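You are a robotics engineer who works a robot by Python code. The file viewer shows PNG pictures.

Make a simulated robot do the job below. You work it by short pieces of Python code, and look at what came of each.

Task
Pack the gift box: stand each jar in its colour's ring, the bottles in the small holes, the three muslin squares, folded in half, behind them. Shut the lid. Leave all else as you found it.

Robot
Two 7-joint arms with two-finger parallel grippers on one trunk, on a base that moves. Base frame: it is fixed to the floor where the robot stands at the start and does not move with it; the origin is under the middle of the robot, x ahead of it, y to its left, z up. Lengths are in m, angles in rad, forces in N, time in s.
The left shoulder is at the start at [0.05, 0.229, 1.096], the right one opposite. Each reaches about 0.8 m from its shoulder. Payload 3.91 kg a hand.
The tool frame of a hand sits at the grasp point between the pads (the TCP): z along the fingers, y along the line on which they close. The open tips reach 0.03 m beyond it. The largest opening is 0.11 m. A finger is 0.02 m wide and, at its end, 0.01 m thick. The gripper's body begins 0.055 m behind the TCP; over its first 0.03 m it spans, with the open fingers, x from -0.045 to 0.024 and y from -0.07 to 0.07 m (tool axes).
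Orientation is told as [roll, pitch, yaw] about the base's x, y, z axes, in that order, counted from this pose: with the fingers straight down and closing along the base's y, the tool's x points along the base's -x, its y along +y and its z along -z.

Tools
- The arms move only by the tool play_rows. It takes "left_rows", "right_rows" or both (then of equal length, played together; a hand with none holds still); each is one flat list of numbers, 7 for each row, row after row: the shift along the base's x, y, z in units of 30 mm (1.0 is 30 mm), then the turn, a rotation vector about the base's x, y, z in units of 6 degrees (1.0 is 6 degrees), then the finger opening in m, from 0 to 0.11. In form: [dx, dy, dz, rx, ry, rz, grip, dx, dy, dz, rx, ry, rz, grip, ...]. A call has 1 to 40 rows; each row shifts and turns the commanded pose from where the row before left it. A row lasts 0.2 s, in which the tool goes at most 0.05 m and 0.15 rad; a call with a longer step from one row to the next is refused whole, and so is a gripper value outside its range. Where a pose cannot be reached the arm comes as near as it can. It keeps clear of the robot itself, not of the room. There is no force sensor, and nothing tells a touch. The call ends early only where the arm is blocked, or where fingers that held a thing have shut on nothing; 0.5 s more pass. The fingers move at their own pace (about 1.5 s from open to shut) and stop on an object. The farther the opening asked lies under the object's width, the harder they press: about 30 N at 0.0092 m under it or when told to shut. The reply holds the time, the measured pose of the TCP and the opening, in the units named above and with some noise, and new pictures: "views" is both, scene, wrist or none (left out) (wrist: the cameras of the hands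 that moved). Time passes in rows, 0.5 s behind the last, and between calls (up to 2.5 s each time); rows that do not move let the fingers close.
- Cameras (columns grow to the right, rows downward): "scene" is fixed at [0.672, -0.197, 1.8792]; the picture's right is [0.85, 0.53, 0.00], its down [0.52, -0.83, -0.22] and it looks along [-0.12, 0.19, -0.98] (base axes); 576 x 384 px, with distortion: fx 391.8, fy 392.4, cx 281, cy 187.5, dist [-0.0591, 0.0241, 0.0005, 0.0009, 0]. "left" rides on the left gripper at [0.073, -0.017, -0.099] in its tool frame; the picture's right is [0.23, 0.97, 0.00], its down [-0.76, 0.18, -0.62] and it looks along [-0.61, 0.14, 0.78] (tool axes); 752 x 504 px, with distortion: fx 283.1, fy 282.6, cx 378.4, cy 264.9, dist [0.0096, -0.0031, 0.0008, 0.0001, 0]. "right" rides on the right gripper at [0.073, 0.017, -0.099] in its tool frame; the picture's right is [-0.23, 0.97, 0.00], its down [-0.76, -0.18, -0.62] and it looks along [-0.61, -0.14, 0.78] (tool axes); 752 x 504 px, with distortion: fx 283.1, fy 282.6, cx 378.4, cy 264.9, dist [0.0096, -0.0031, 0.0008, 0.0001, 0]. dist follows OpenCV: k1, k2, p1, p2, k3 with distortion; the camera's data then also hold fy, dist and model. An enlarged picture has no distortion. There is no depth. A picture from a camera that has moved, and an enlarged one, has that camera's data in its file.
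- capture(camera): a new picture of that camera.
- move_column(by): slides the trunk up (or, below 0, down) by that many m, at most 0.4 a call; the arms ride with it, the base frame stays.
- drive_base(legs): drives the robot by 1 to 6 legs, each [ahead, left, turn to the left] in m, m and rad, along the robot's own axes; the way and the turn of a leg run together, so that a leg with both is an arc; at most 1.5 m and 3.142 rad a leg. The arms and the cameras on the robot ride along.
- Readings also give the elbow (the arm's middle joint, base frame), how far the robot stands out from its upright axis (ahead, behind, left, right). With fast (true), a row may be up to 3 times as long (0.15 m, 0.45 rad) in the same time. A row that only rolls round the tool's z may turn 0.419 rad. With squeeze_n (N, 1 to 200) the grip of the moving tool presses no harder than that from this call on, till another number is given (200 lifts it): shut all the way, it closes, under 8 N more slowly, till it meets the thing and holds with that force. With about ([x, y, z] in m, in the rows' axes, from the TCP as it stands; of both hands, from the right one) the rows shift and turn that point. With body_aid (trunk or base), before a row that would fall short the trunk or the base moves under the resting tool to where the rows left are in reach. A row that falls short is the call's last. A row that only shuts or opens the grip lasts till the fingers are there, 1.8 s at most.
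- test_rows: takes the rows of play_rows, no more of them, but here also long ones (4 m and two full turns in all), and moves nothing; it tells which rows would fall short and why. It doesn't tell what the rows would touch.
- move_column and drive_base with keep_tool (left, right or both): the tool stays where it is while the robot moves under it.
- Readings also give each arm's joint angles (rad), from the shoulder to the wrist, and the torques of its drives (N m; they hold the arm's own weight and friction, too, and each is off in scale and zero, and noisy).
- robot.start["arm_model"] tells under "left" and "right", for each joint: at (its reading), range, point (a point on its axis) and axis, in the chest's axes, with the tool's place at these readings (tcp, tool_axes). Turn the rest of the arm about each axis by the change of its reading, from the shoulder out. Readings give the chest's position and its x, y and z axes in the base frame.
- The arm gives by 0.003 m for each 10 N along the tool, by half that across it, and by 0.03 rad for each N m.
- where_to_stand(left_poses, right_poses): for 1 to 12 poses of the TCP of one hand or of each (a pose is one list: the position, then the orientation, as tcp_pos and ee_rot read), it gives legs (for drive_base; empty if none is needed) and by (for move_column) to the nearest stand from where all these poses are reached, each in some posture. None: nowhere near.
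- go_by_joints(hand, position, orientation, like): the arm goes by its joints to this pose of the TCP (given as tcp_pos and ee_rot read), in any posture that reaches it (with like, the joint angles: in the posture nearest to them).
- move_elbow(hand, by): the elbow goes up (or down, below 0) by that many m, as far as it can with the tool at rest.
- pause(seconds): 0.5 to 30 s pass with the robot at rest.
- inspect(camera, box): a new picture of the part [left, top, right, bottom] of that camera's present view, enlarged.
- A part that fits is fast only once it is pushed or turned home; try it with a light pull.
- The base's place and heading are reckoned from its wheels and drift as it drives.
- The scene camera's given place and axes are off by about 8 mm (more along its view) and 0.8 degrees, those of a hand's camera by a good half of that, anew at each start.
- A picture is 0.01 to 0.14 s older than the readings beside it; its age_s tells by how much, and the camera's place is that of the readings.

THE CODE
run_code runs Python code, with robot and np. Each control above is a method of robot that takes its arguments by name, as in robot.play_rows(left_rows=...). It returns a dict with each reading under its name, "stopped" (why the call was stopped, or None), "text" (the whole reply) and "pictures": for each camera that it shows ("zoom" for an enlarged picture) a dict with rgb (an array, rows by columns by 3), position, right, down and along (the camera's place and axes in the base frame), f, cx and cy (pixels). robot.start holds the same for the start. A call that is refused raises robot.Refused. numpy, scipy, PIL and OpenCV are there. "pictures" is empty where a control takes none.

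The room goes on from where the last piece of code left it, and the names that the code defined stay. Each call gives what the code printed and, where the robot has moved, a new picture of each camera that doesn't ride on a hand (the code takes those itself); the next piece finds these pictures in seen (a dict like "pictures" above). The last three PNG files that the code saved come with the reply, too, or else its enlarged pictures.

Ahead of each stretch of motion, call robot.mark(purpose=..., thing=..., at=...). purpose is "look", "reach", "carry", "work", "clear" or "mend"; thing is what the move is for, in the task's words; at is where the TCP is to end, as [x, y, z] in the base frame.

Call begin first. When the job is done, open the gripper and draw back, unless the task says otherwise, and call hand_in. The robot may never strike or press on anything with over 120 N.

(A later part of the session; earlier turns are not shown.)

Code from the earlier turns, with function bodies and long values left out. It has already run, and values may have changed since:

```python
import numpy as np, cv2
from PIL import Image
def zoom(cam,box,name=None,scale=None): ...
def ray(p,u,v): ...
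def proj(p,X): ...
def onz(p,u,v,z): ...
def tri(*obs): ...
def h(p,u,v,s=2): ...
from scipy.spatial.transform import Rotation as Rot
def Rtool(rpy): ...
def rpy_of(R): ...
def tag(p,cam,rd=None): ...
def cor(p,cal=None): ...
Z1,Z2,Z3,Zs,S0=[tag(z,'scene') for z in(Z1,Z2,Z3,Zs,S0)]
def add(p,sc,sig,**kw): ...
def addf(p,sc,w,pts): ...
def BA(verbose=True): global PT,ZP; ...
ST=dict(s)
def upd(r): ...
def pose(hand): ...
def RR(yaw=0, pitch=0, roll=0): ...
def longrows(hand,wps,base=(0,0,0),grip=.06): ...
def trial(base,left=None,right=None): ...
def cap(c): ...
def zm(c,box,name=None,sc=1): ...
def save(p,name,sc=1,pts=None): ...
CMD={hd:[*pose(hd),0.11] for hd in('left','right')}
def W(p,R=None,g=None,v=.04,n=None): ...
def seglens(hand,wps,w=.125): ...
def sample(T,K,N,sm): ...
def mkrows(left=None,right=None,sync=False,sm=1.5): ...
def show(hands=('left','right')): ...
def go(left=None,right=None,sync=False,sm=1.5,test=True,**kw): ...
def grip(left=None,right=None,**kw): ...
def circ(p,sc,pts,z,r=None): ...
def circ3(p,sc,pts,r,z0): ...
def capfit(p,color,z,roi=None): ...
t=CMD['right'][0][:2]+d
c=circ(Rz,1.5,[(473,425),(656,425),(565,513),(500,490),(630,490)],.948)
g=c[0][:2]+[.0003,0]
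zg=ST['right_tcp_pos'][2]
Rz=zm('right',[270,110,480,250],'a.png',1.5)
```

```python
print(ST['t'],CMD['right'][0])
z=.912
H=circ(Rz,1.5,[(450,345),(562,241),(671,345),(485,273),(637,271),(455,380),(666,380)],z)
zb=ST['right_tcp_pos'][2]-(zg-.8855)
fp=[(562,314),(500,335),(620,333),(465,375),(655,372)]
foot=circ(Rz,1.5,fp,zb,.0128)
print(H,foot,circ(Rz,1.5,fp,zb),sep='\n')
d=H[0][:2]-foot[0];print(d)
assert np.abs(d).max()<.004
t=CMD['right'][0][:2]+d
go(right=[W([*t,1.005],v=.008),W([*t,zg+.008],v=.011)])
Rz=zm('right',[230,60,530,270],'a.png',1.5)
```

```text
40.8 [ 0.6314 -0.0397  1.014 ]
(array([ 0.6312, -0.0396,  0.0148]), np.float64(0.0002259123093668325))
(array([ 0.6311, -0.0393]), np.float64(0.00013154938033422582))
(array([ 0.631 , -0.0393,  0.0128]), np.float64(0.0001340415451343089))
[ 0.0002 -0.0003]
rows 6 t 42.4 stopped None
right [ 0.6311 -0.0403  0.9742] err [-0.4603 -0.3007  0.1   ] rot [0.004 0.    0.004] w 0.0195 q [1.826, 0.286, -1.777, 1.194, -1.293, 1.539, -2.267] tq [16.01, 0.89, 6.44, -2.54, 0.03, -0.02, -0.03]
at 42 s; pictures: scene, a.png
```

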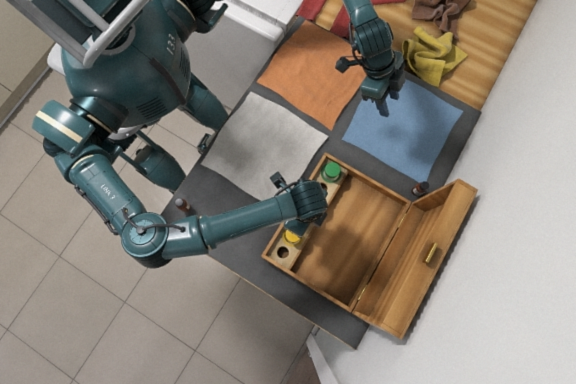

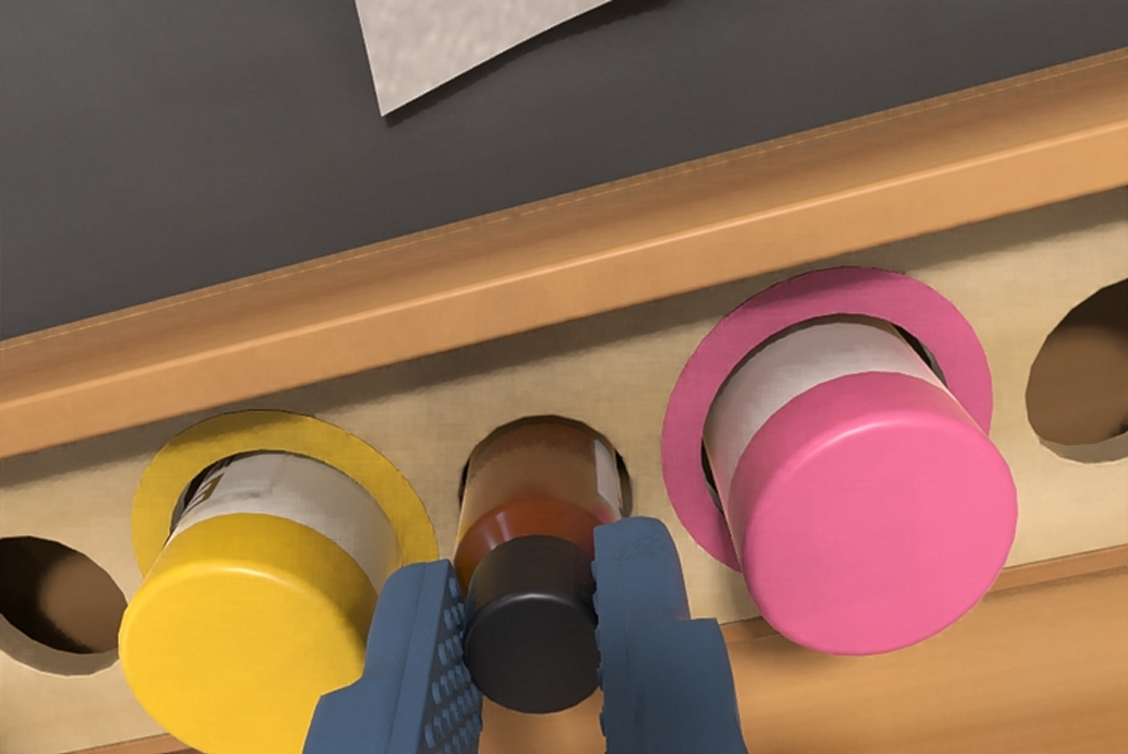

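```python
robot.mark(purpose='clear',thing='first bottle',at=[*t,1.02])
grip(right=.028)
robot.mark(purpose='reach',thing='second bottle',at=[.354,-.168,.966])
go(right=[W([*t,1.03],v=.03),W([.36,-.165,1.03],None,.044),W([.354,-.168,1.01],v=.02)])
Rz=zm('right',[270,120,480,260],'a.png',1.5)
```

```text
grip None
right [ 0.6311 -0.0404  0.9742] err [-0.4603 -0.4007  0.1   ] rot [0.004 0.    0.004] w 0.0285 q [1.826, 0.286, -1.775, 1.194, -1.293, 1.539, -2.267] tq [15.78, 0.35, 6.45, -2.37, 0.06, -0.02, -0.03]
rows 12 t 46.0 stopped None
right [ 0.3526 -0.1686  1.0104] err [-1.4 -0.6  0.4] rot [0.002 0.    0.002] w 0.0436 q [2.114, 1.094, -1.684, 2.443, -1.129, 1.618, -1.798] tq [7.44, -2.72, 5.23, -3.67, 0.11, 0.03, -0.06]
at 46 s; pictures: scene, a.png
```

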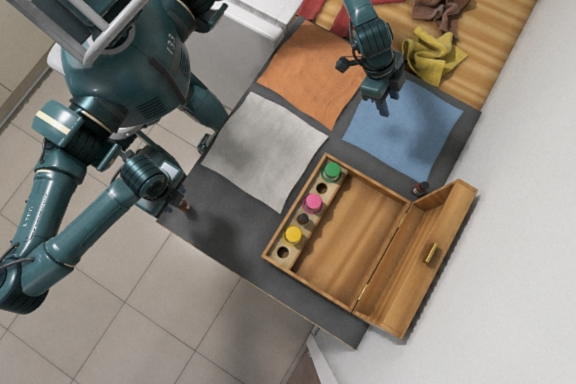

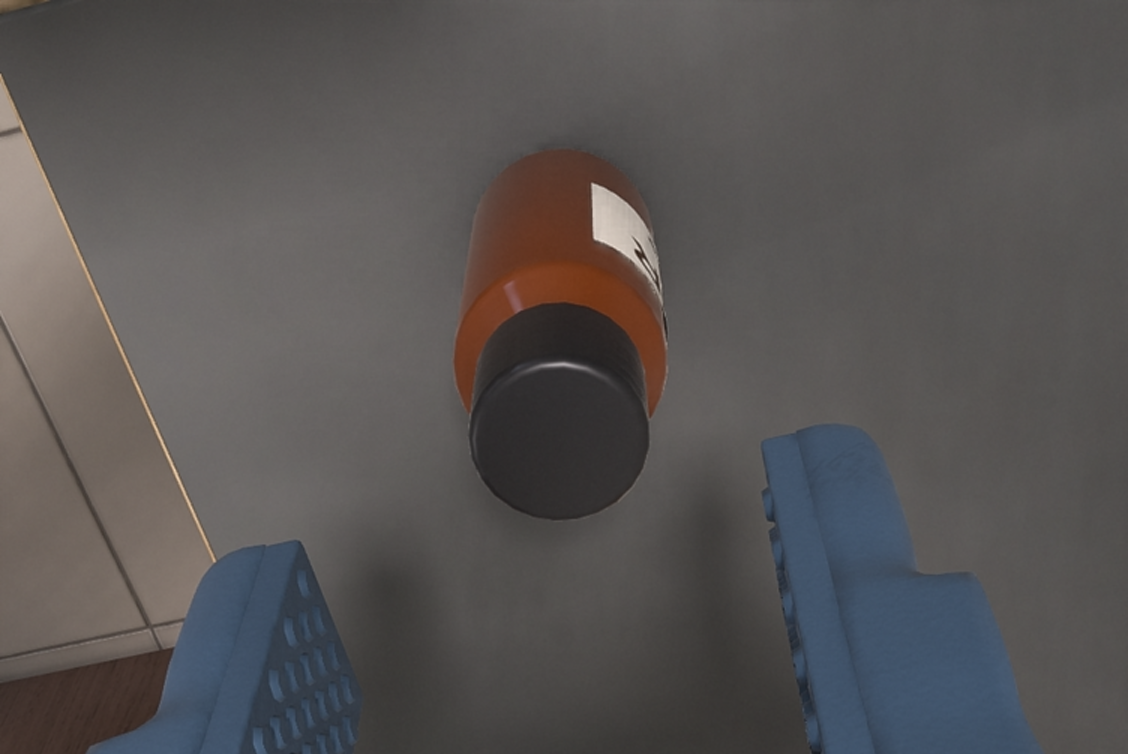

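```python
c=circ(Rz,1.5,[(468,433),(650,433),(558,519),(495,497),(624,497)],.948);print(c)
g=c[0][:2]+[.001,.0003]
go(right=[W([*g,.99],v=.02),W([*g,.966],v=.016)])
Rq=zm('right',[270,130,480,270],'b.png',1)
grip(right=0.0,squeeze_n=20)
assert .017<ST['right_width']<.024
zg=ST['right_tcp_pos'][2]
robot.mark(purpose='carry',thing='second bottle',at=[.631,-.134,.974])
go(right=[W([*g,1.02],v=.03),W([.6314,-.1338,1.04]),W([.6314,-.1338,1.014],v=.02)])
Rz=zm('right',[270,110,480,250],'a.png',1.5)
```

```text
(array([ 0.3538, -0.1683,  0.0104]), np.float64(0.00017011396969287065))
rows 5 t 47.3 stopped None
right [ 0.3539 -0.1681  0.966 ] err [-0.8526 -0.1336  0.    ] rot [0.002 0.    0.002] w 0.0436 q [2.0, 1.105, -1.751, 2.492, -1.29, 1.543, -1.777] tq [7.27, -1.87, 5.07, -2.64, 0.03, -0.07, -0.05]
grip None
right [ 0.3538 -0.1682  0.9661] err [-0.9526 -0.2336  0.1   ] rot [0.002 0.    0.002] w 0.0196 q [2.0, 1.105, -1.751, 2.494, -1.292, 1.543, -1.777] tq [7.3, -2.52, 5.05, -2.56, 0.03, -0.01, -0.01]
rows 12 t 51.4 stopped None
right [ 0.63   -0.1339  1.014 ] err [-1.4 -0.1  0. ] rot [ 0.002 -0.002  0.004] w 0.0196 q [1.89, 0.508, -1.751, 1.274, -1.299, 1.63, -2.396] tq [15.64, -0.28, 6.68, -2.35, -0.05, -0.11, 0.0]
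at 51 s; pictures: scene, b.png, a.png
```

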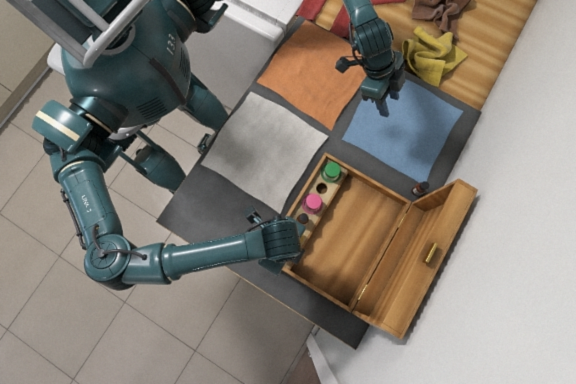

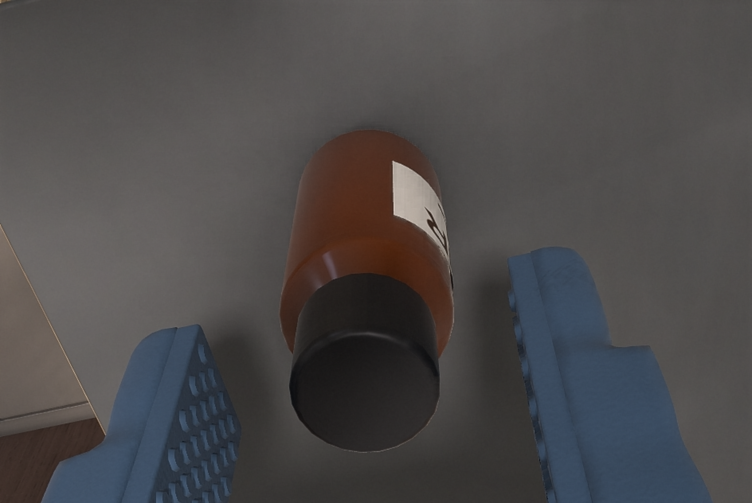

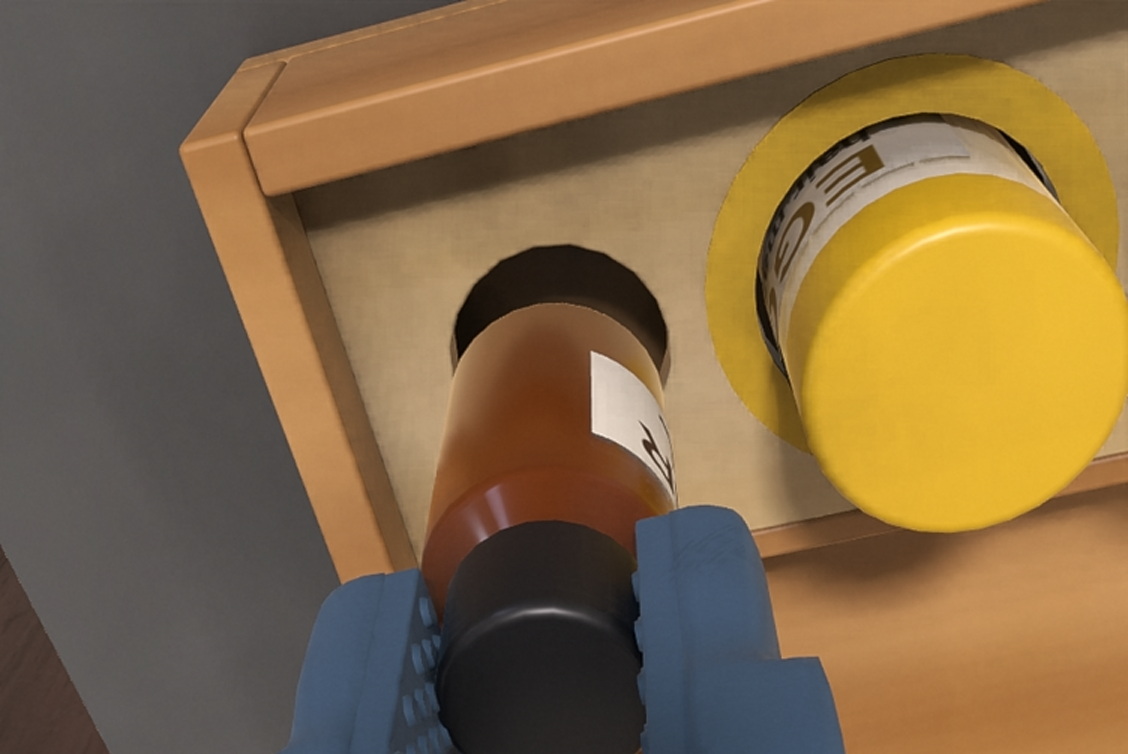

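```python
H=circ(Rz,1.5,[(450,348),(560,244),(671,348),(483,277),(636,274),(452,375),(666,385)],.912)
zb=ST['right_tcp_pos'][2]-(zg-.8855)
fp=[(558,303),(497,324),(618,323),(462,363),(652,362)]
foot=circ(Rz,1.5,fp,zb,.0128)
d=H[0][:2]-foot[0];print(H,foot,d)
assert np.abs(d).max()<.004
t=CMD['right'][0][:2]+d
go(right=[W([*t,1.005],v=.008),W([*t,zg+.008],v=.011)])
Rz=zm('right',[230,60,530,270],'a.png',1.5)
```

```text
(array([ 0.6308, -0.1335,  0.0148]), np.float64(0.00016370328618642987)) (array([ 0.6289, -0.1331]), np.float64(0.0001475011098686762)) [ 0.002  -0.0003]
rows 6 t 52.9 stopped None
right [ 0.6323 -0.1347  0.9746] err [-1.056  -0.5658  0.5   ] rot [ 0.004 -0.002  0.002] w 0.0196 q [1.826, 0.52, -1.768, 1.302, -1.34, 1.56, -2.384] tq [15.29, -0.58, 6.37, -2.39, 0.0, -0.02, -0.04]
at 53 s; pictures: scene, a.png
```

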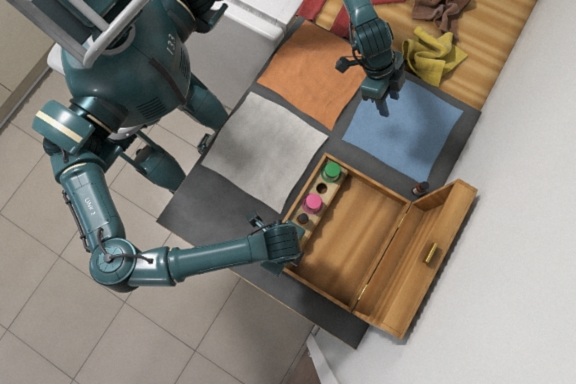

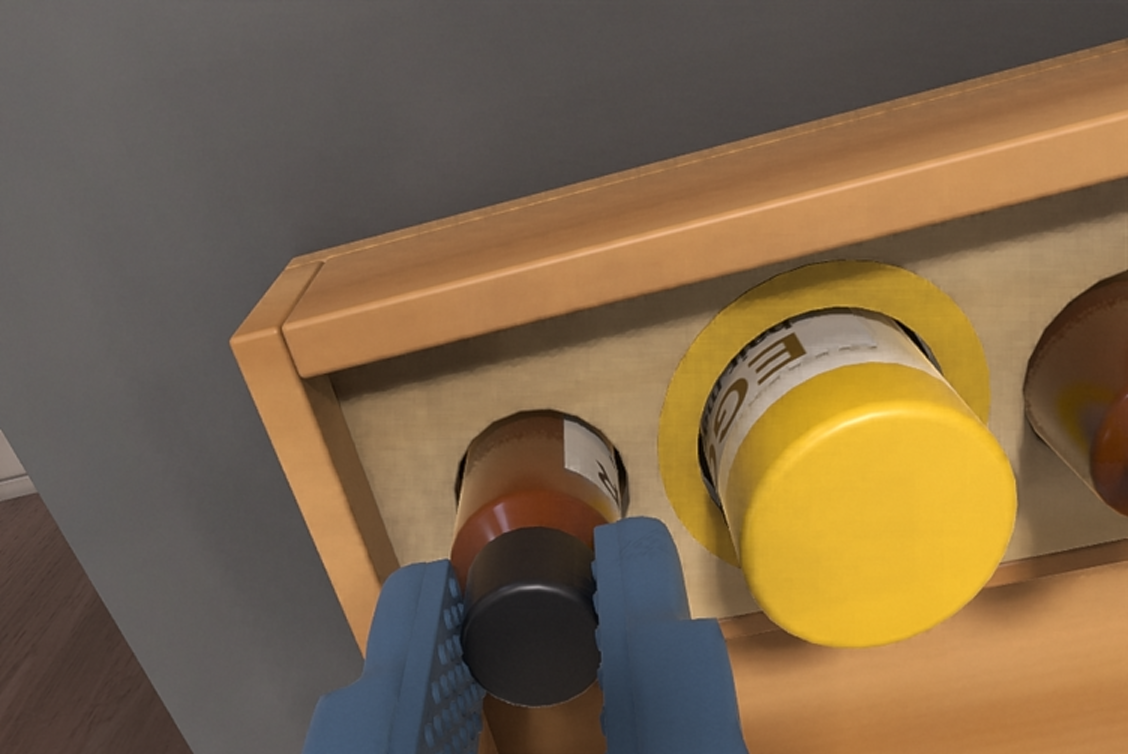

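```python
robot.mark(purpose='clear',thing='second bottle',at=[.5,-.17,1.04])
grip(right=.028)
go(right=[W([*t,1.03],v=.03),W([.50,-.17,1.04],RR(-90,0,10),.05)])
def clothpath(xm,y0,roll=10,rollR=None):
    RL,RRr=RR(90,0,-roll),RR(-90,0,rollR or roll)
    RL2,RR2=RR(90,25,-roll),RR(-90,25,roll)
    return dict(left=[([xm,y0+.11,.97],RL),([xm,y0+.11,.912],RL),([xm,y0+.11,1.03],RL),([xm,y0+.06,1.09],RR(90,10,-roll)),([.78,.095,1.1],RL2),([.78,.095,1.02],RL2),([.68,.095,.93],RR(90,12,-roll))],
              right=[([xm,y0-.11,.97],RRr),([xm,y0-.11,.912],RRr),([xm,y0-.11,1.03],RRr),([xm,y0-.16,1.09],RR(-90,10,roll)),([.78,-.125,1.1],RR2),([.78,-.125,1.02],RR2),([.68,-.125,.93],RR(-90,12,roll))])
for b in [(0.15,0.08,0.1),(0.14,0.07,0.15),(0.14,0.07,0.1),(0.13,0.07,0.15),(0.13,0.06,0.2)]:
    print('BASE',b);trial(b,**clothpath(.725,.33))
```

```text
grip None
right [ 0.6323 -0.1347  0.9745] err [-1.056  -0.5658  0.4   ] rot [ 0.004 -0.002  0.002] w 0.0276 q [1.826, 0.52, -1.768, 1.304, -1.34, 1.56, -2.384] tq [15.67, -0.48, 6.72, -2.17, 0.04, 0.03, -0.02]
rows 16 t 57.2 stopped None
right [ 0.4984 -0.1699  1.0403] err [-1.6  0.1  0.3] rot [ 0.0005 -0.003   0.0033] w 0.0506 q [2.138, 0.935, -1.85, 1.885, -1.098, 1.506, -0.656] tq [10.41, -2.5, 6.79, -3.01, 0.11, -0.18, 0.03]
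BASE (0.15, 0.08, 0.1)
every row is in reach
BASE (0.14, 0.07, 0.15)
right hand would fall short: row 3 (row 3: the arm is stretched; short by 0.019 m and 0.0 rad; another posture of the arm reaches the last pose; with body_aid the robot looks for a place from which the rows are in reach)
BASE (0.14, 0.07, 0.1)
right hand would fall short: row 1, 2, 3 (row 1: joint 2 at its end (1 is at the shoulder); short by 0.008 m and 0.0 rad; another posture of the arm reaches the last pose; with body_aid the robot looks for a place from which the rows are in reach)
BASE (0.13, 0.07, 0.15)
left hand would fall short: row 3 (row 3: the arm is stretched; short by 0.02 m and 0.0 rad; another posture of the arm reaches the last pose; with body_aid the robot looks for a place from which the rows are in reach)
right hand would fall short: row 1, 3 (row 1: the arm is stretched; short by 0.005 m and 0.0 rad; another posture of the arm reaches the last pose; with body_aid the robot looks for a place from which the rows are in reach)
BASE (0.13, 0.06, 0.2)
left hand would fall short: row 1, 2, 3, 4, 5 (row 1: the arm is stretched; short by 0.008 m and 0.105 rad; another posture of the arm reaches the last pose; with body_aid the robot looks for a place from which the rows are in reach)
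right hand would fall short: row 3 (row 3: the arm is stretched; short by 0.03 m and 0.0 rad; another posture of the arm reaches the last pose; with body_aid the robot looks for a place from which the rows are in reach)
at 57 s; pictures: scene
```

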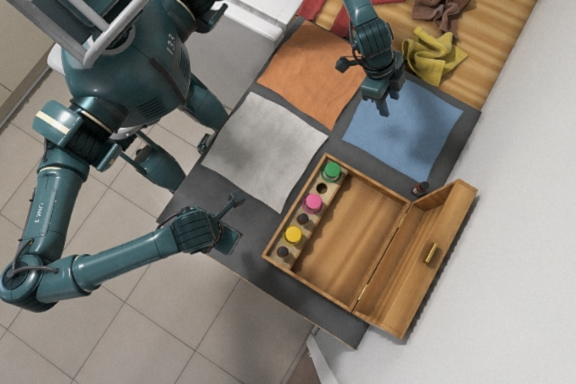

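```python
Lb=cap('left');Rb=cap('right')
robot.mark(purpose='reach',thing='third bottle',at=[.83,.182,.96])
r=upd(robot.drive_base(legs=[[0.073,0.038,0.1]],keep_tool='both'));print(r['text'])
for hd in('left','right'): CMD[hd][0],CMD[hd][1]=pose(hd)
L5=cap('left');R7=cap('right')
save(L5,'a.png',1.5,list(PT.values()));save(R7,'b.png',1.5,list(PT.values()));save(Rb,'c.png',1.5,list(PT.values()))
```

```text
t: 59.5
left_tcp_pos: [0.6603, 0.2768, 1.0503]
left_ee_rot: [-0.002, -0.433, 0.002]
left_width: 0.0413
left_joint angles: [2.004, 0.674, -1.731, 1.747, -1.578, 1.379, -2.157]
left_joint torques: [9.99, -0.27, 6.36, -1.61, -0.25, -0.26, -0.02]
left_elbow: [0.3941, 0.5111, 1.2]
right_tcp_pos: [0.4972, -0.1723, 1.0405]
right_ee_rot: [0.001, 0.173, -1.571]
right_width: 0.0506
right_joint angles: [2.239, 1.353, -1.801, 2.208, -1.103, 1.679, -0.572]
right_joint torques: [6.13, -5.36, 5.66, -3.24, 0.09, -0.21, -0.03]
right_elbow: [0.3209, -0.4341, 1.145]
trunk travel left (down, up): [-0.316, 0.187]
robot x, y, heading: [0.1482, 0.0798, 0.097]
stands out: [0.55, 0.3, 0.47, 0.59]
chest position: [0.1512, 0.0794, 1.0957]
chest axes: [[0.9954, 0.0953, 0.0003], [-0.0953, 0.9954, 0.0001], [-0.0002, -0.0001, 1.0]]
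at 59 s; pictures: scene, a.png, b.png, c.png
```

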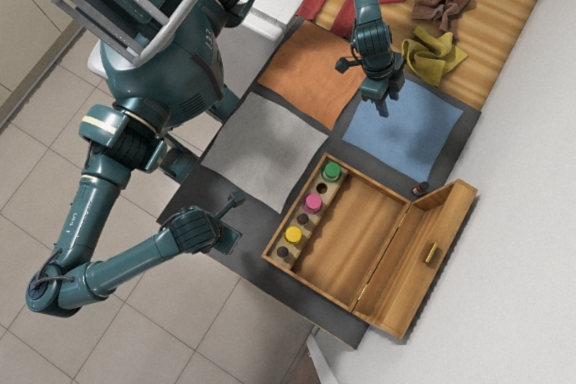

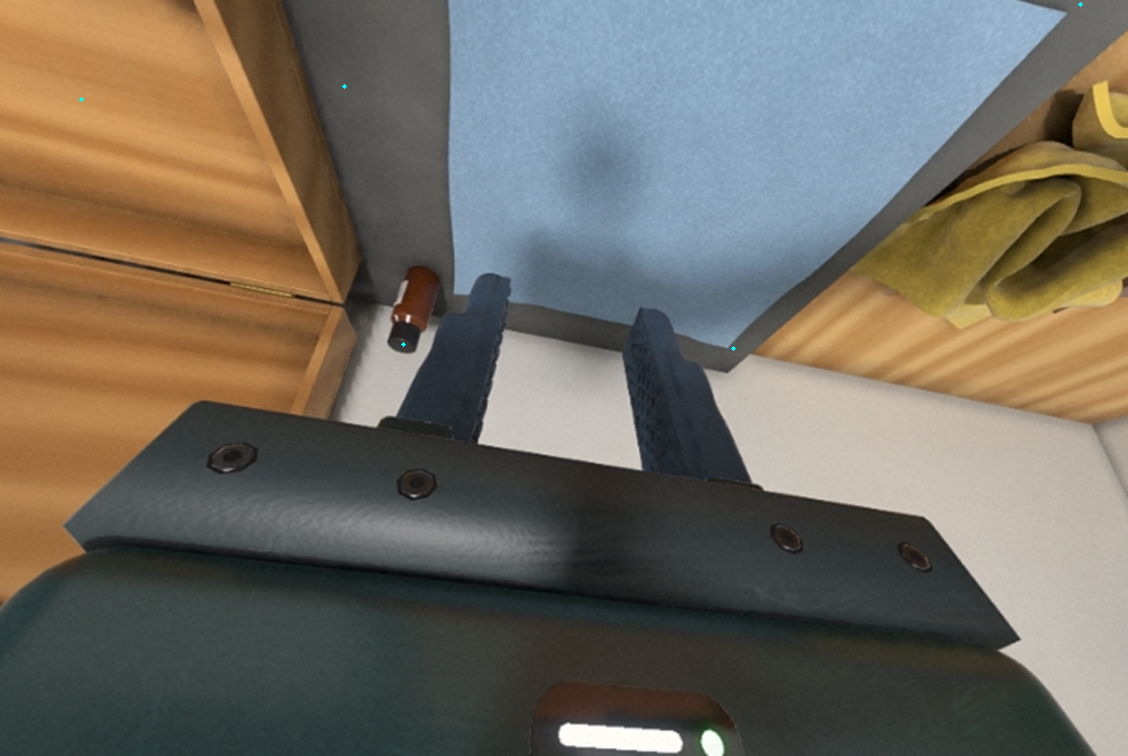

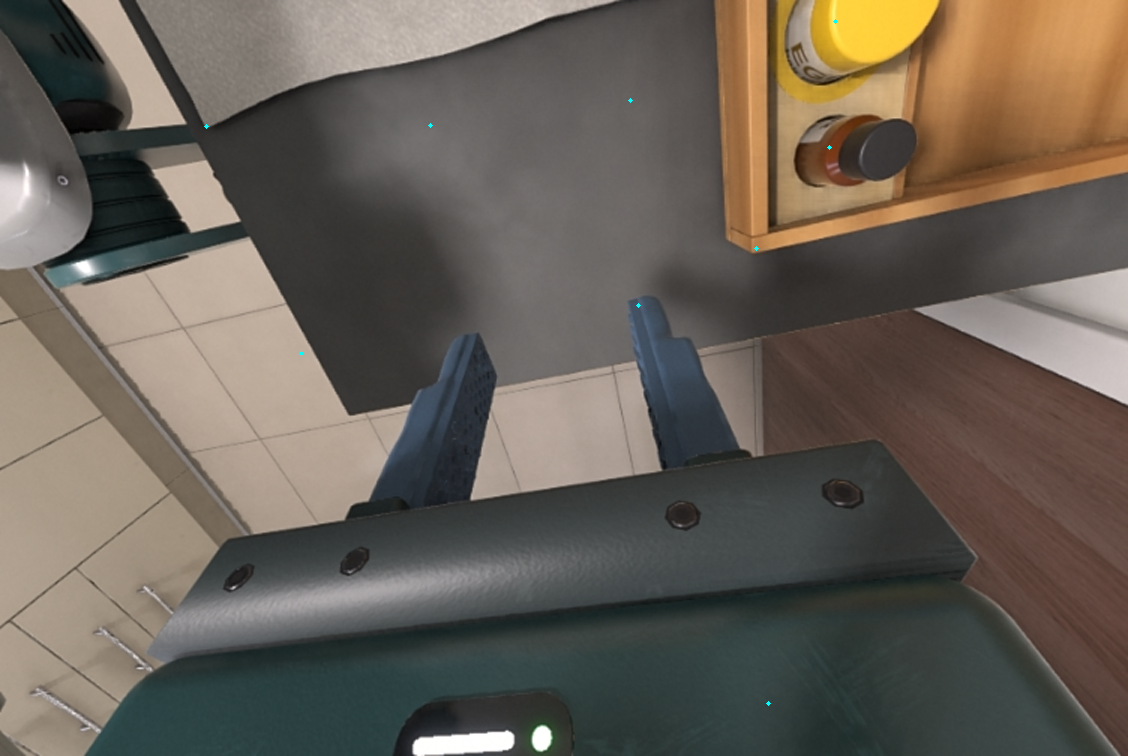

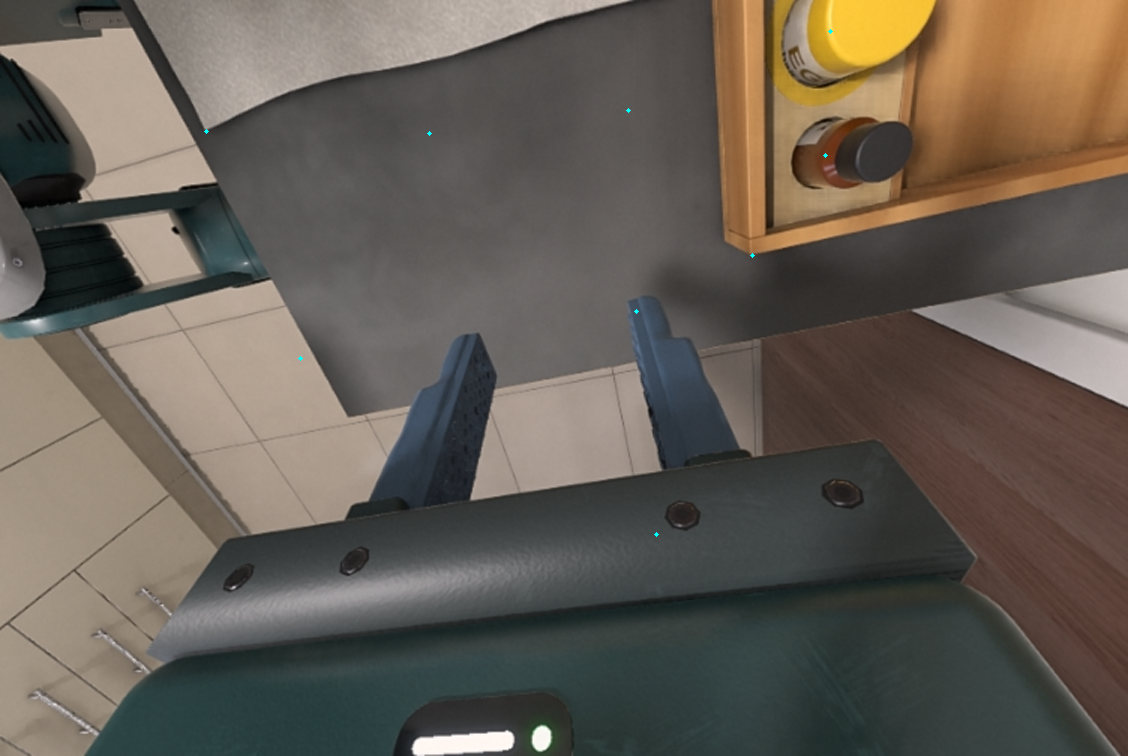

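```python
RB=Rot.from_euler('z',-20,degrees=True).as_matrix()@RR(0,32)
Pb=np.array([.8412,.1817,.944]); tb=Pb-.022*RB[:,2]
trial(ST['robot x, y, heading'],left=[(tb-.05*RB[:,2],RB),(tb,RB),(tb+[-.03,.01,.08],RB),(tb+[-.213,-.131,.08],RB),(tb+[-.213,-.131,.008],RB)])
go(left=[W(tb-.05*RB[:,2],RB,.04,v=.035)])
L6=cap('left');Lz=zm('left',[270,140,480,280],'a.png',1.5);save(L6,'b.png',1.5,[PT['b3'],PT['bFL']])
```

```text
every row is in reach
rows 7 t 61.2 stopped None
left [0.8053 0.1944 1.0049] err [-0.0468 -0.3495 -0.1595] rot [0.0029 0.0005 0.0037] w 0.0413 q [1.759, 0.283, -1.674, 1.089, -1.604, 1.094, -2.733] tq [13.07, 1.09, 5.82, -0.3, -0.18, -0.56, 0.05]
at 61 s; pictures: scene, a.png, b.png
```

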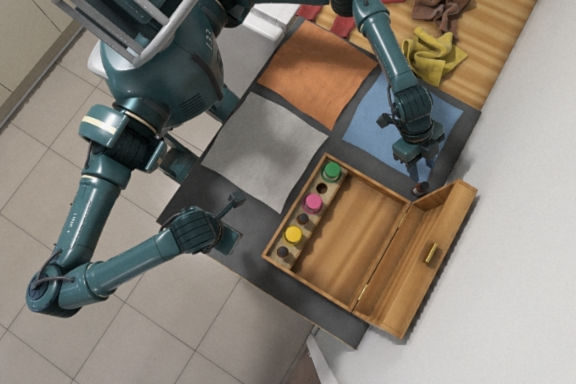

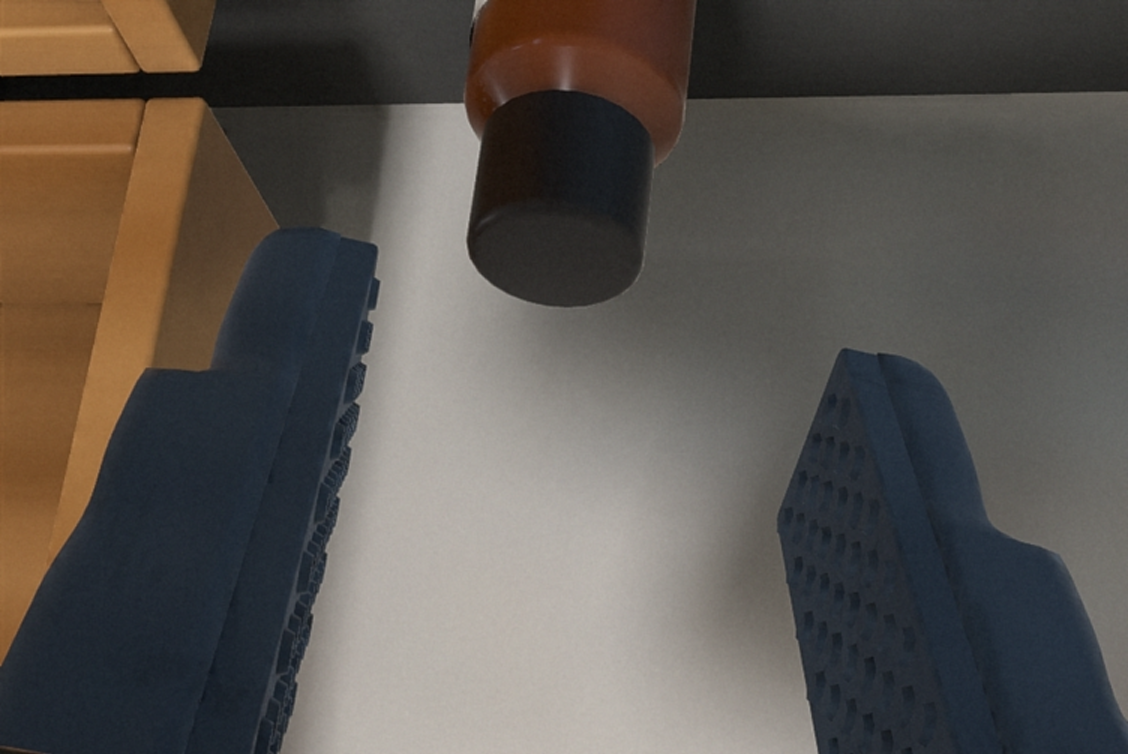

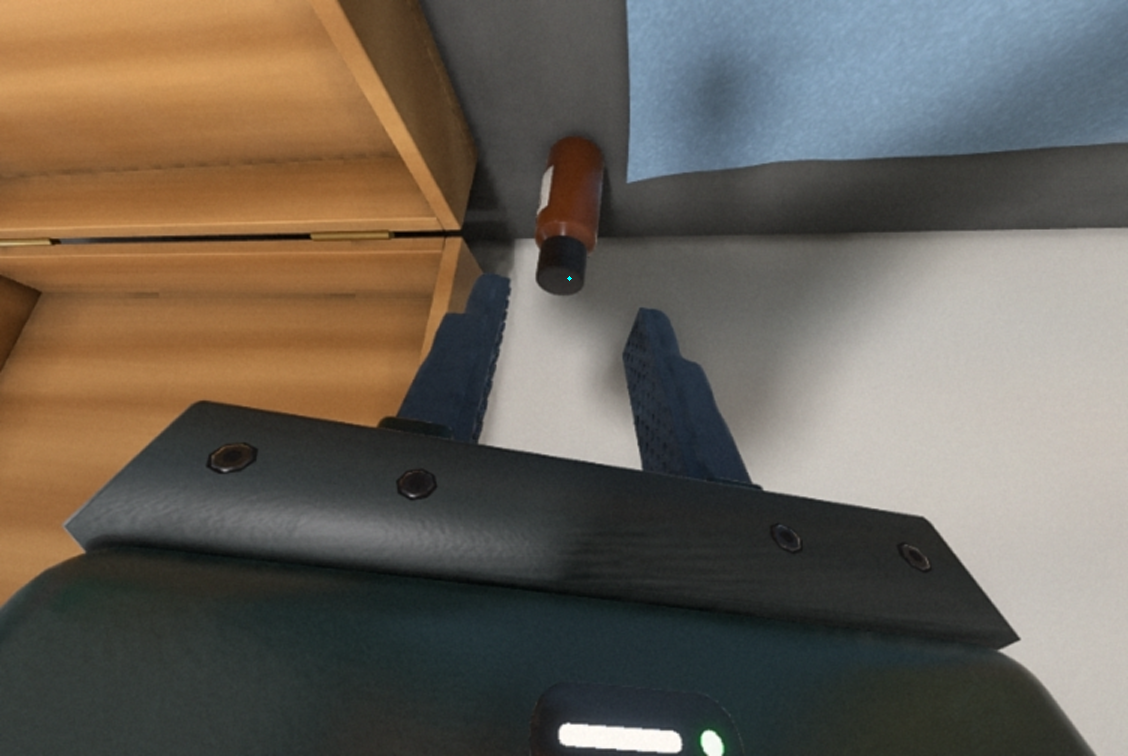

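```python
Lz2=zm('left',[290,80,470,200],'a.png',1.5)
cp=[(467,245),(644,255),(565,306),(497,287),(620,293)]
for z in(.944,.948,.952): print(z,circ(Lz,1.5,cp,z))
print(tri(h(cor(L5),402,346,1.5),h(cor(Lz),556,256,1.5)))
```

```text
0.944 (array([0.8504, 0.1758, 0.0107]), np.float64(0.00029136841102960984))
0.948 (array([0.8447, 0.1772, 0.0103]), np.float64(0.0002804507842447488))
0.952 (array([0.839 , 0.1787, 0.0099]), np.float64(0.00026953315742700955))
(array([0.8459, 0.1786, 0.9479]), [0.0014, 0.0014])
at 61 s; pictures: a.png
```

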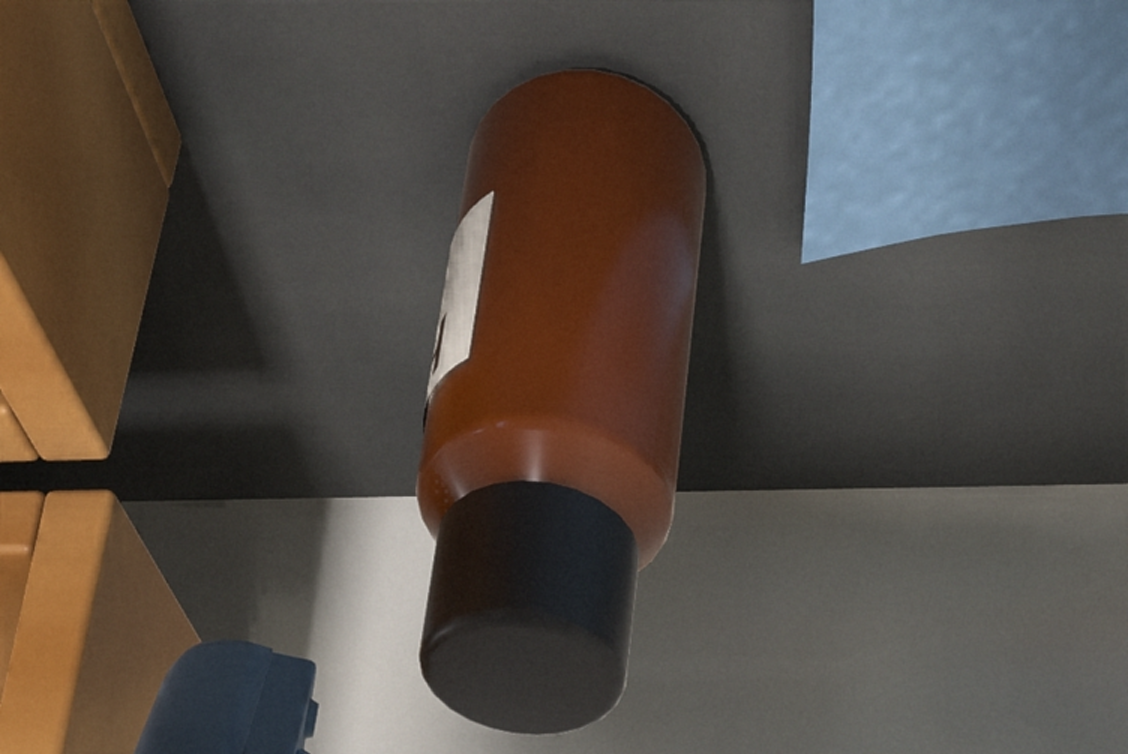

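```python
fp=[(585,68),(510,92),(660,95),(472,142),(703,155)]
for z in(.8835,.8855,.8875): print(z,circ(Lz2,1.5,fp,z),circ(Lz2,1.5,fp,z,.0128))
Pb=np.array([.8445,.1773,.9438]); tb=Pb-.022*RB[:,2]
go(left=[W(tb-.028*RB[:,2],v=.018),W(tb,v=.014)])
Lz=zm('left',[250,90,510,290],'a.png',1.5)
```

```text
0.8835 (array([0.8441, 0.1766, 0.0131]), np.float64(0.00022052617913550544)) (array([0.8437, 0.1767]), np.float64(0.0003344907042737398))
0.8855 (array([0.8424, 0.1771, 0.013 ]), np.float64(0.000217889119284222)) (array([0.8422, 0.1771]), np.float64(0.00022936372405715083))
0.8875 (array([0.8407, 0.1775, 0.0128]), np.float64(0.00021525205941714046)) (array([0.8406, 0.1775]), np.float64(0.00021578216600385072))
rows 5 t 62.7 stopped None
left [0.8339 0.1822 0.9624] err [ 0.3551  0.9127 -0.0571] rot [ 0.0018 -0.0001 -0.0029] w 0.0413 q [1.667, 0.166, -1.676, 0.881, -1.604, 1.026, -2.834] tq [13.63, 0.14, 5.27, -0.52, -0.07, -0.57, -0.02]
at 63 s; pictures: scene, a.png
```

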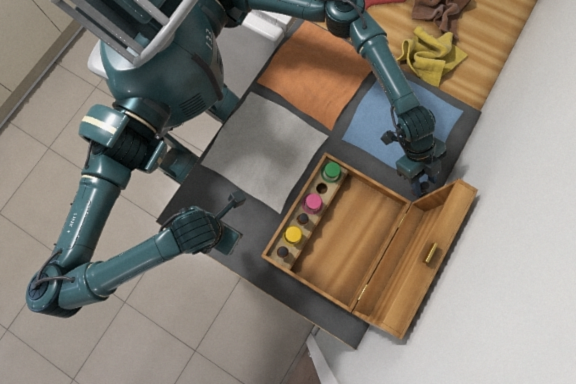

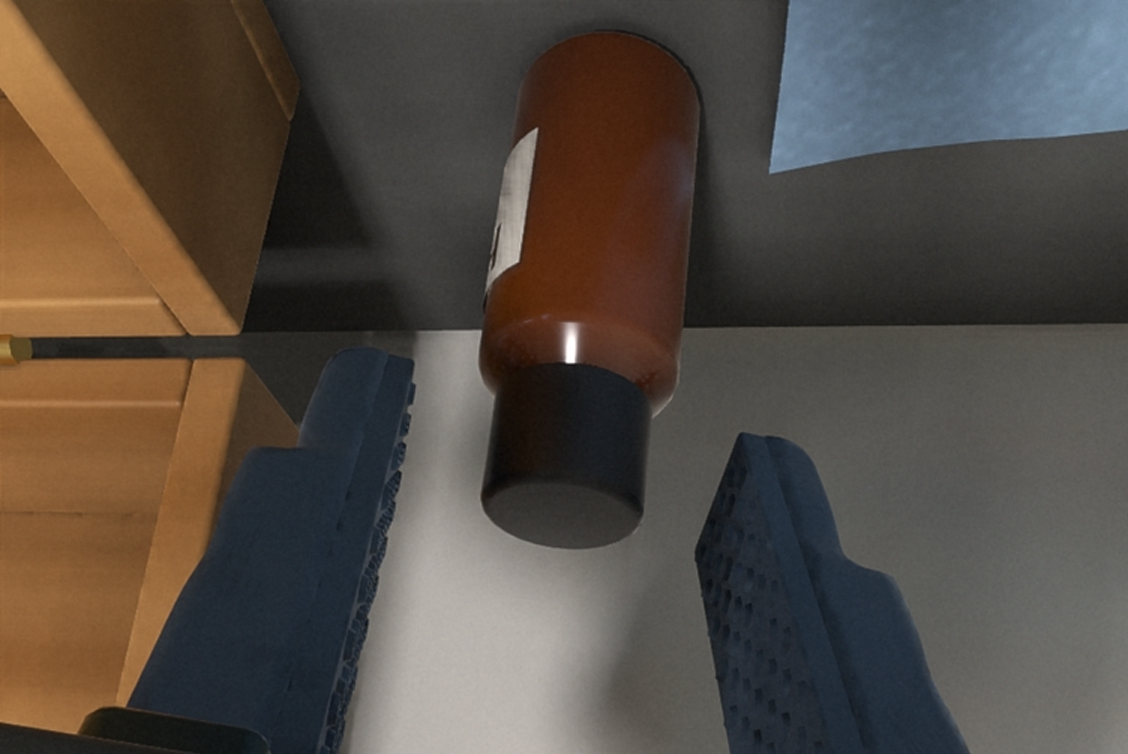

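```python
for z in(.946,.948): print(circ(Lz,1.5,[(481,497),(644,505),(570,548),(510,534),(620,540)],z))
fp0=[(607,30),(545,50),(665,52),(520,92),(698,100)]
for z in(.8835,.8855): print(z,circ(Lz,1.5,fp0,z))
grip(left=0.0,squeeze_n=20)
assert .017<ST['left_width']<.024
robot.mark(purpose='carry',thing='third bottle',at=[.617,.052,.97])
off=tb-np.array([.8445,.1773,0]); t=np.array([.628,.047,0])+off
go(left=[W(tb+[-.012,.004,.06],v=.025),W(tb+[-.05,-.015,.08]),W(t+[0,0,.08]),W(t+[0,0,.048],v=.02)])
L7=cap('left');Lz=zm('left',[230,30,530,240],'a.png',1.5)
```

```text
(array([0.8458, 0.1776, 0.0105]), np.float64(0.00044429438793435437))
(array([0.842 , 0.1784, 0.0102]), np.float64(0.0004300197564388007))
0.8835 (array([0.8428, 0.1772, 0.0128]), np.float64(0.00016220398366604237))
0.8855 (array([0.8409, 0.1776, 0.0126]), np.float64(0.0001596035085181819))
grip None
left [0.8336 0.1818 0.9623] err [ 0.0551  0.5127 -0.1571] rot [ 0.0018 -0.0001 -0.0039] w 0.0196 q [1.667, 0.168, -1.676, 0.883, -1.604, 1.026, -2.833] tq [13.69, 0.35, 5.23, -0.75, -0.06, -0.47, -0.03]
rows 12 t 66.7 stopped None
left [0.6174 0.0511 1.0104] err [ 0.3551  0.1127 -0.0571] rot [ 0.0036  0.0024 -0.0013] w 0.0196 q [1.941, 0.187, -1.716, 1.765, -1.749, 1.204, -1.927] tq [10.07, 2.57, 6.31, -1.43, -0.39, -0.21, 0.0]
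at 67 s; pictures: scene, a.png
```

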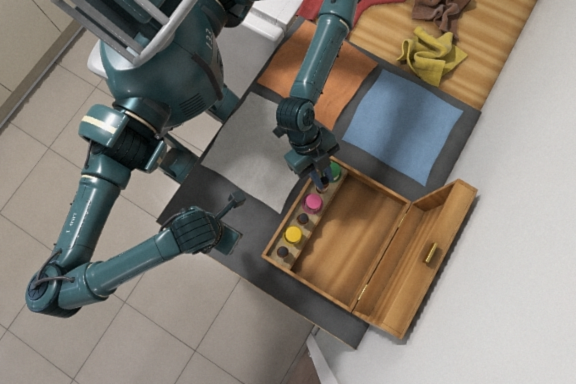

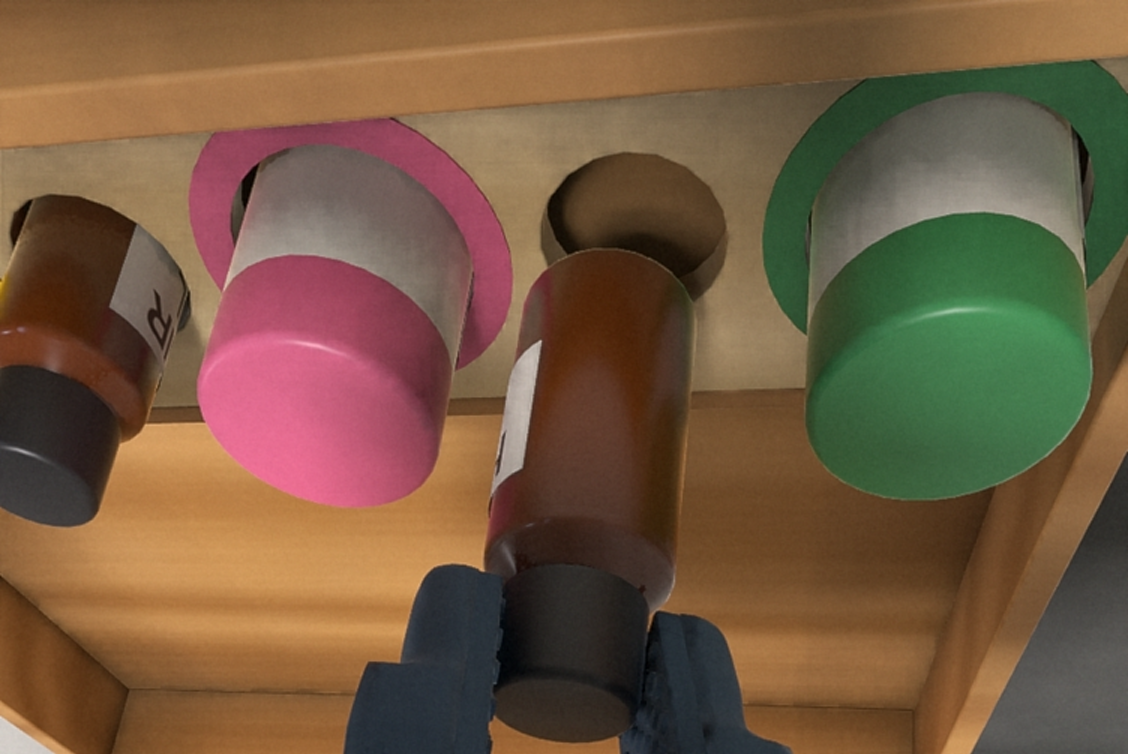

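```python
for z in(.908,.910,.912,.914):
    H=circ(Lz,1.5,[(541,228),(630,152),(727,235),(565,177),(695,174),(710,285),(548,260)],z)
    Pk=circ(Lz,1.5,[(189,195),(210,135),(440,150),(500,230),(512,280),(490,345),(210,275)],z)
    Gr=circ(Lz,1.5,[(763,235),(790,155),(850,90),(775,290),(800,328),(1105,268),(1115,78)],z)
    print(z,H,Pk[0],Gr[0],np.linalg.norm(Pk[0][:2]-Gr[0][:2]))
fp=[(610,248),(555,265),(660,266),(528,298),(690,300)]
for dz in(-.002,0,.002):
    zb=ST['left_tcp_pos'][2]-(.9623-.884)+dz
    print(zb,circ(Lz,1.5,fp,zb),circ(Lz,1.5,[(493,695),(637,705),(570,742),(520,730),(615,735)],zb+.063))
```

```text
0.908 (array([0.6322, 0.0475, 0.015 ]), np.float64(0.00017962303000344966)) [ 0.6334 -0.0011  0.0275] [0.6323 0.0956 0.0272] 0.09670287664714139
0.91 (array([0.6306, 0.0479, 0.0148]), np.float64(0.0001772011639549053)) [ 0.6318 -0.0001  0.0271] [0.6306 0.0952 0.0268] 0.0953990271162039
0.912 (array([0.6289, 0.0482, 0.0146]), np.float64(0.00017477929789139549)) [0.6301 0.0008 0.0268] [0.629  0.0949 0.0265] 0.09409517759071034
0.914 (array([0.6273, 0.0485, 0.0144]), np.float64(0.00017235743181816775)) [0.6285 0.0018 0.0264] [0.6274 0.0946 0.0261] 0.0927913280598099
0.9300999999999999 (array([0.6278, 0.0464, 0.0128]), np.float64(0.00020018722261060454)) (array([0.6326, 0.0462, 0.01  ]), np.float64(0.0004260237848456947))
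0.9320999999999999 (array([0.626 , 0.0468, 0.0126]), np.float64(0.00019701554850020016)) (array([0.6287, 0.047 , 0.0097]), np.float64(0.00041254935637917954))
0.9340999999999999 (array([0.6241, 0.0472, 0.0124]), np.float64(0.00019384387441586347)) (array([0.6249, 0.0478, 0.0094]), np.float64(0.00039907492794345224))
at 67 s; pictures: none, as the robot has not moved
```

```python
t=CMD['left'][0][:2]+[.0015,.0017]
go(left=[W([*t,1.002],v=.007),W([*t,.9722],v=.009)])
Lz=zm('left',[200,20,560,290],'a.png',1.5)
```

```text
rows 7 t 68.6 stopped None
left [0.6188 0.0526 0.9724] err [ 0.2551 -0.0873  0.2   ] rot [ 0.0036  0.0024 -0.0003] w 0.0196 q [1.881, 0.183, -1.772, 1.785, -1.836, 1.161, -1.878] tq [10.23, 1.57, 6.52, -1.36, -0.4, -0.2, 0.01]
at 69 s; pictures: scene, a.png
```

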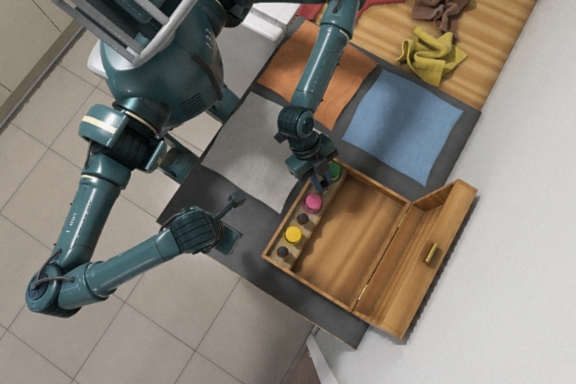

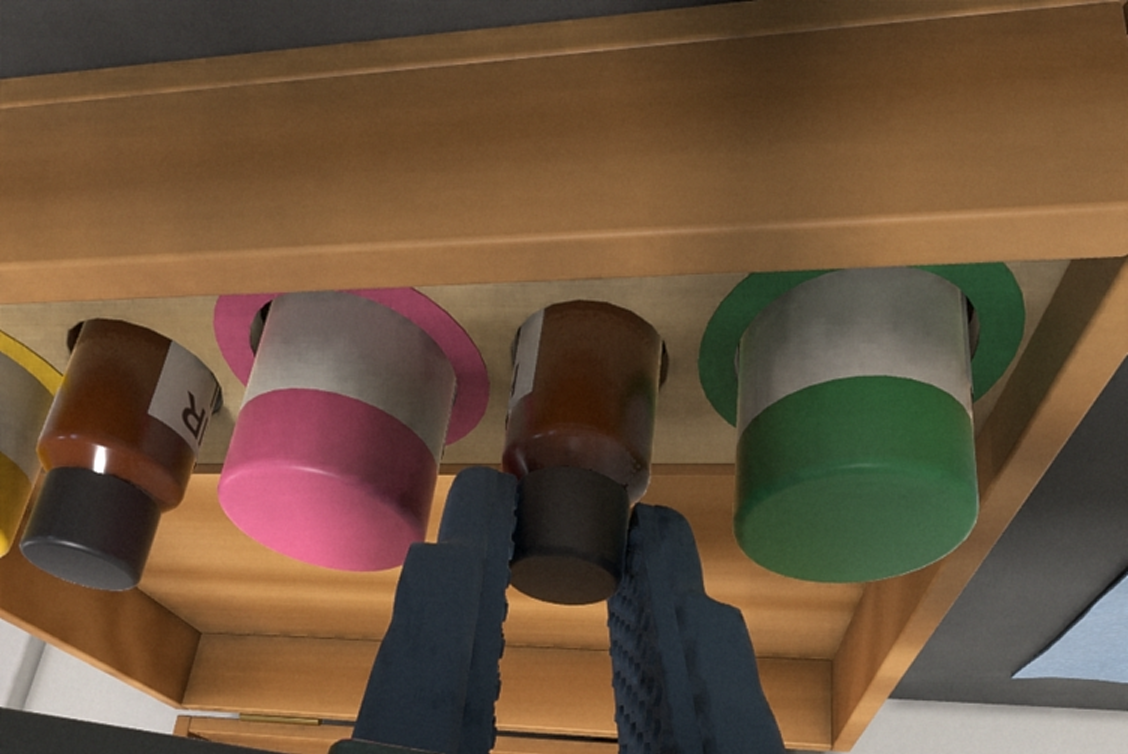

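```python
def rect(p,x0,x1,y0,y1,z,res=.0005,name=None,grid=.05,pts=None):
    q=cor(p);xs=np.arange(x1,x0,-res);ys=np.arange(y1,y0,-res)
    X,Y=np.meshgrid(xs,ys,indexing='ij');P=np.stack([X.ravel(),Y.ravel(),np.full(X.size,z)],1)-q['position']
    c=np.stack([P@q['right'],P@q['down'],P@q['along']],1);ok=c[:,2]>.01;a=c[:,0]/np.maximum(c[:,2],.01);b=c[:,1]/np.maximum(c[:,2],.01)
    k=q.get('dist',np.zeros(5));r2=a*a+b*b;f=1+k[0]*r2+k[1]*r2*r2
    a2=a*f+2*k[2]*a*b+k[3]*(r2+2*a*a);b2=b*f+k[2]*(r2+2*b*b)+2*k[3]*a*b
    u=a2*q['f']+q['cx'];v=b2*q.get('fy',q['f'])+q['cy'];u[~ok|(r2>4)]=-10
    im=cv2.remap(p['rgb'],u.reshape(X.shape).astype(np.float32),v.reshape(X.shape).astype(np.float32),cv2.INTER_CUBIC)
    raw=im.copy()
    if grid:
        for x in np.arange(np.ceil(x0/grid)*grid,x1,grid):
            i=int(round((x1-x)/res));im[i:i+1,::4]=(0,255,255);cv2.putText(im,'%.2f'%x,(2,i-2),0,.4,(255,255,0),1)
        for y in np.arange(np.ceil(y0/grid)*grid,y1,grid):
            j=int(round((y1-y)/res));im[::4,j:j+1]=(0,255,255);cv2.putText(im,'%.2f'%y,(j+2,12),0,.4,(255,255,0),1)
    if name: Image.fromarray(im).save(name)
    return raw,xs,ys
raw,xs,ys=rect(Z2,.29,.90,-.1,.52,.885,.0006,'a.png')
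Rw=zm('right',[100,0,460,120],'b.png',1.5)
Zw=zm('scene',[195,85,335,215],'c.png',2)
```

```text
at 69 s; pictures: a.png, b.png, c.png
```

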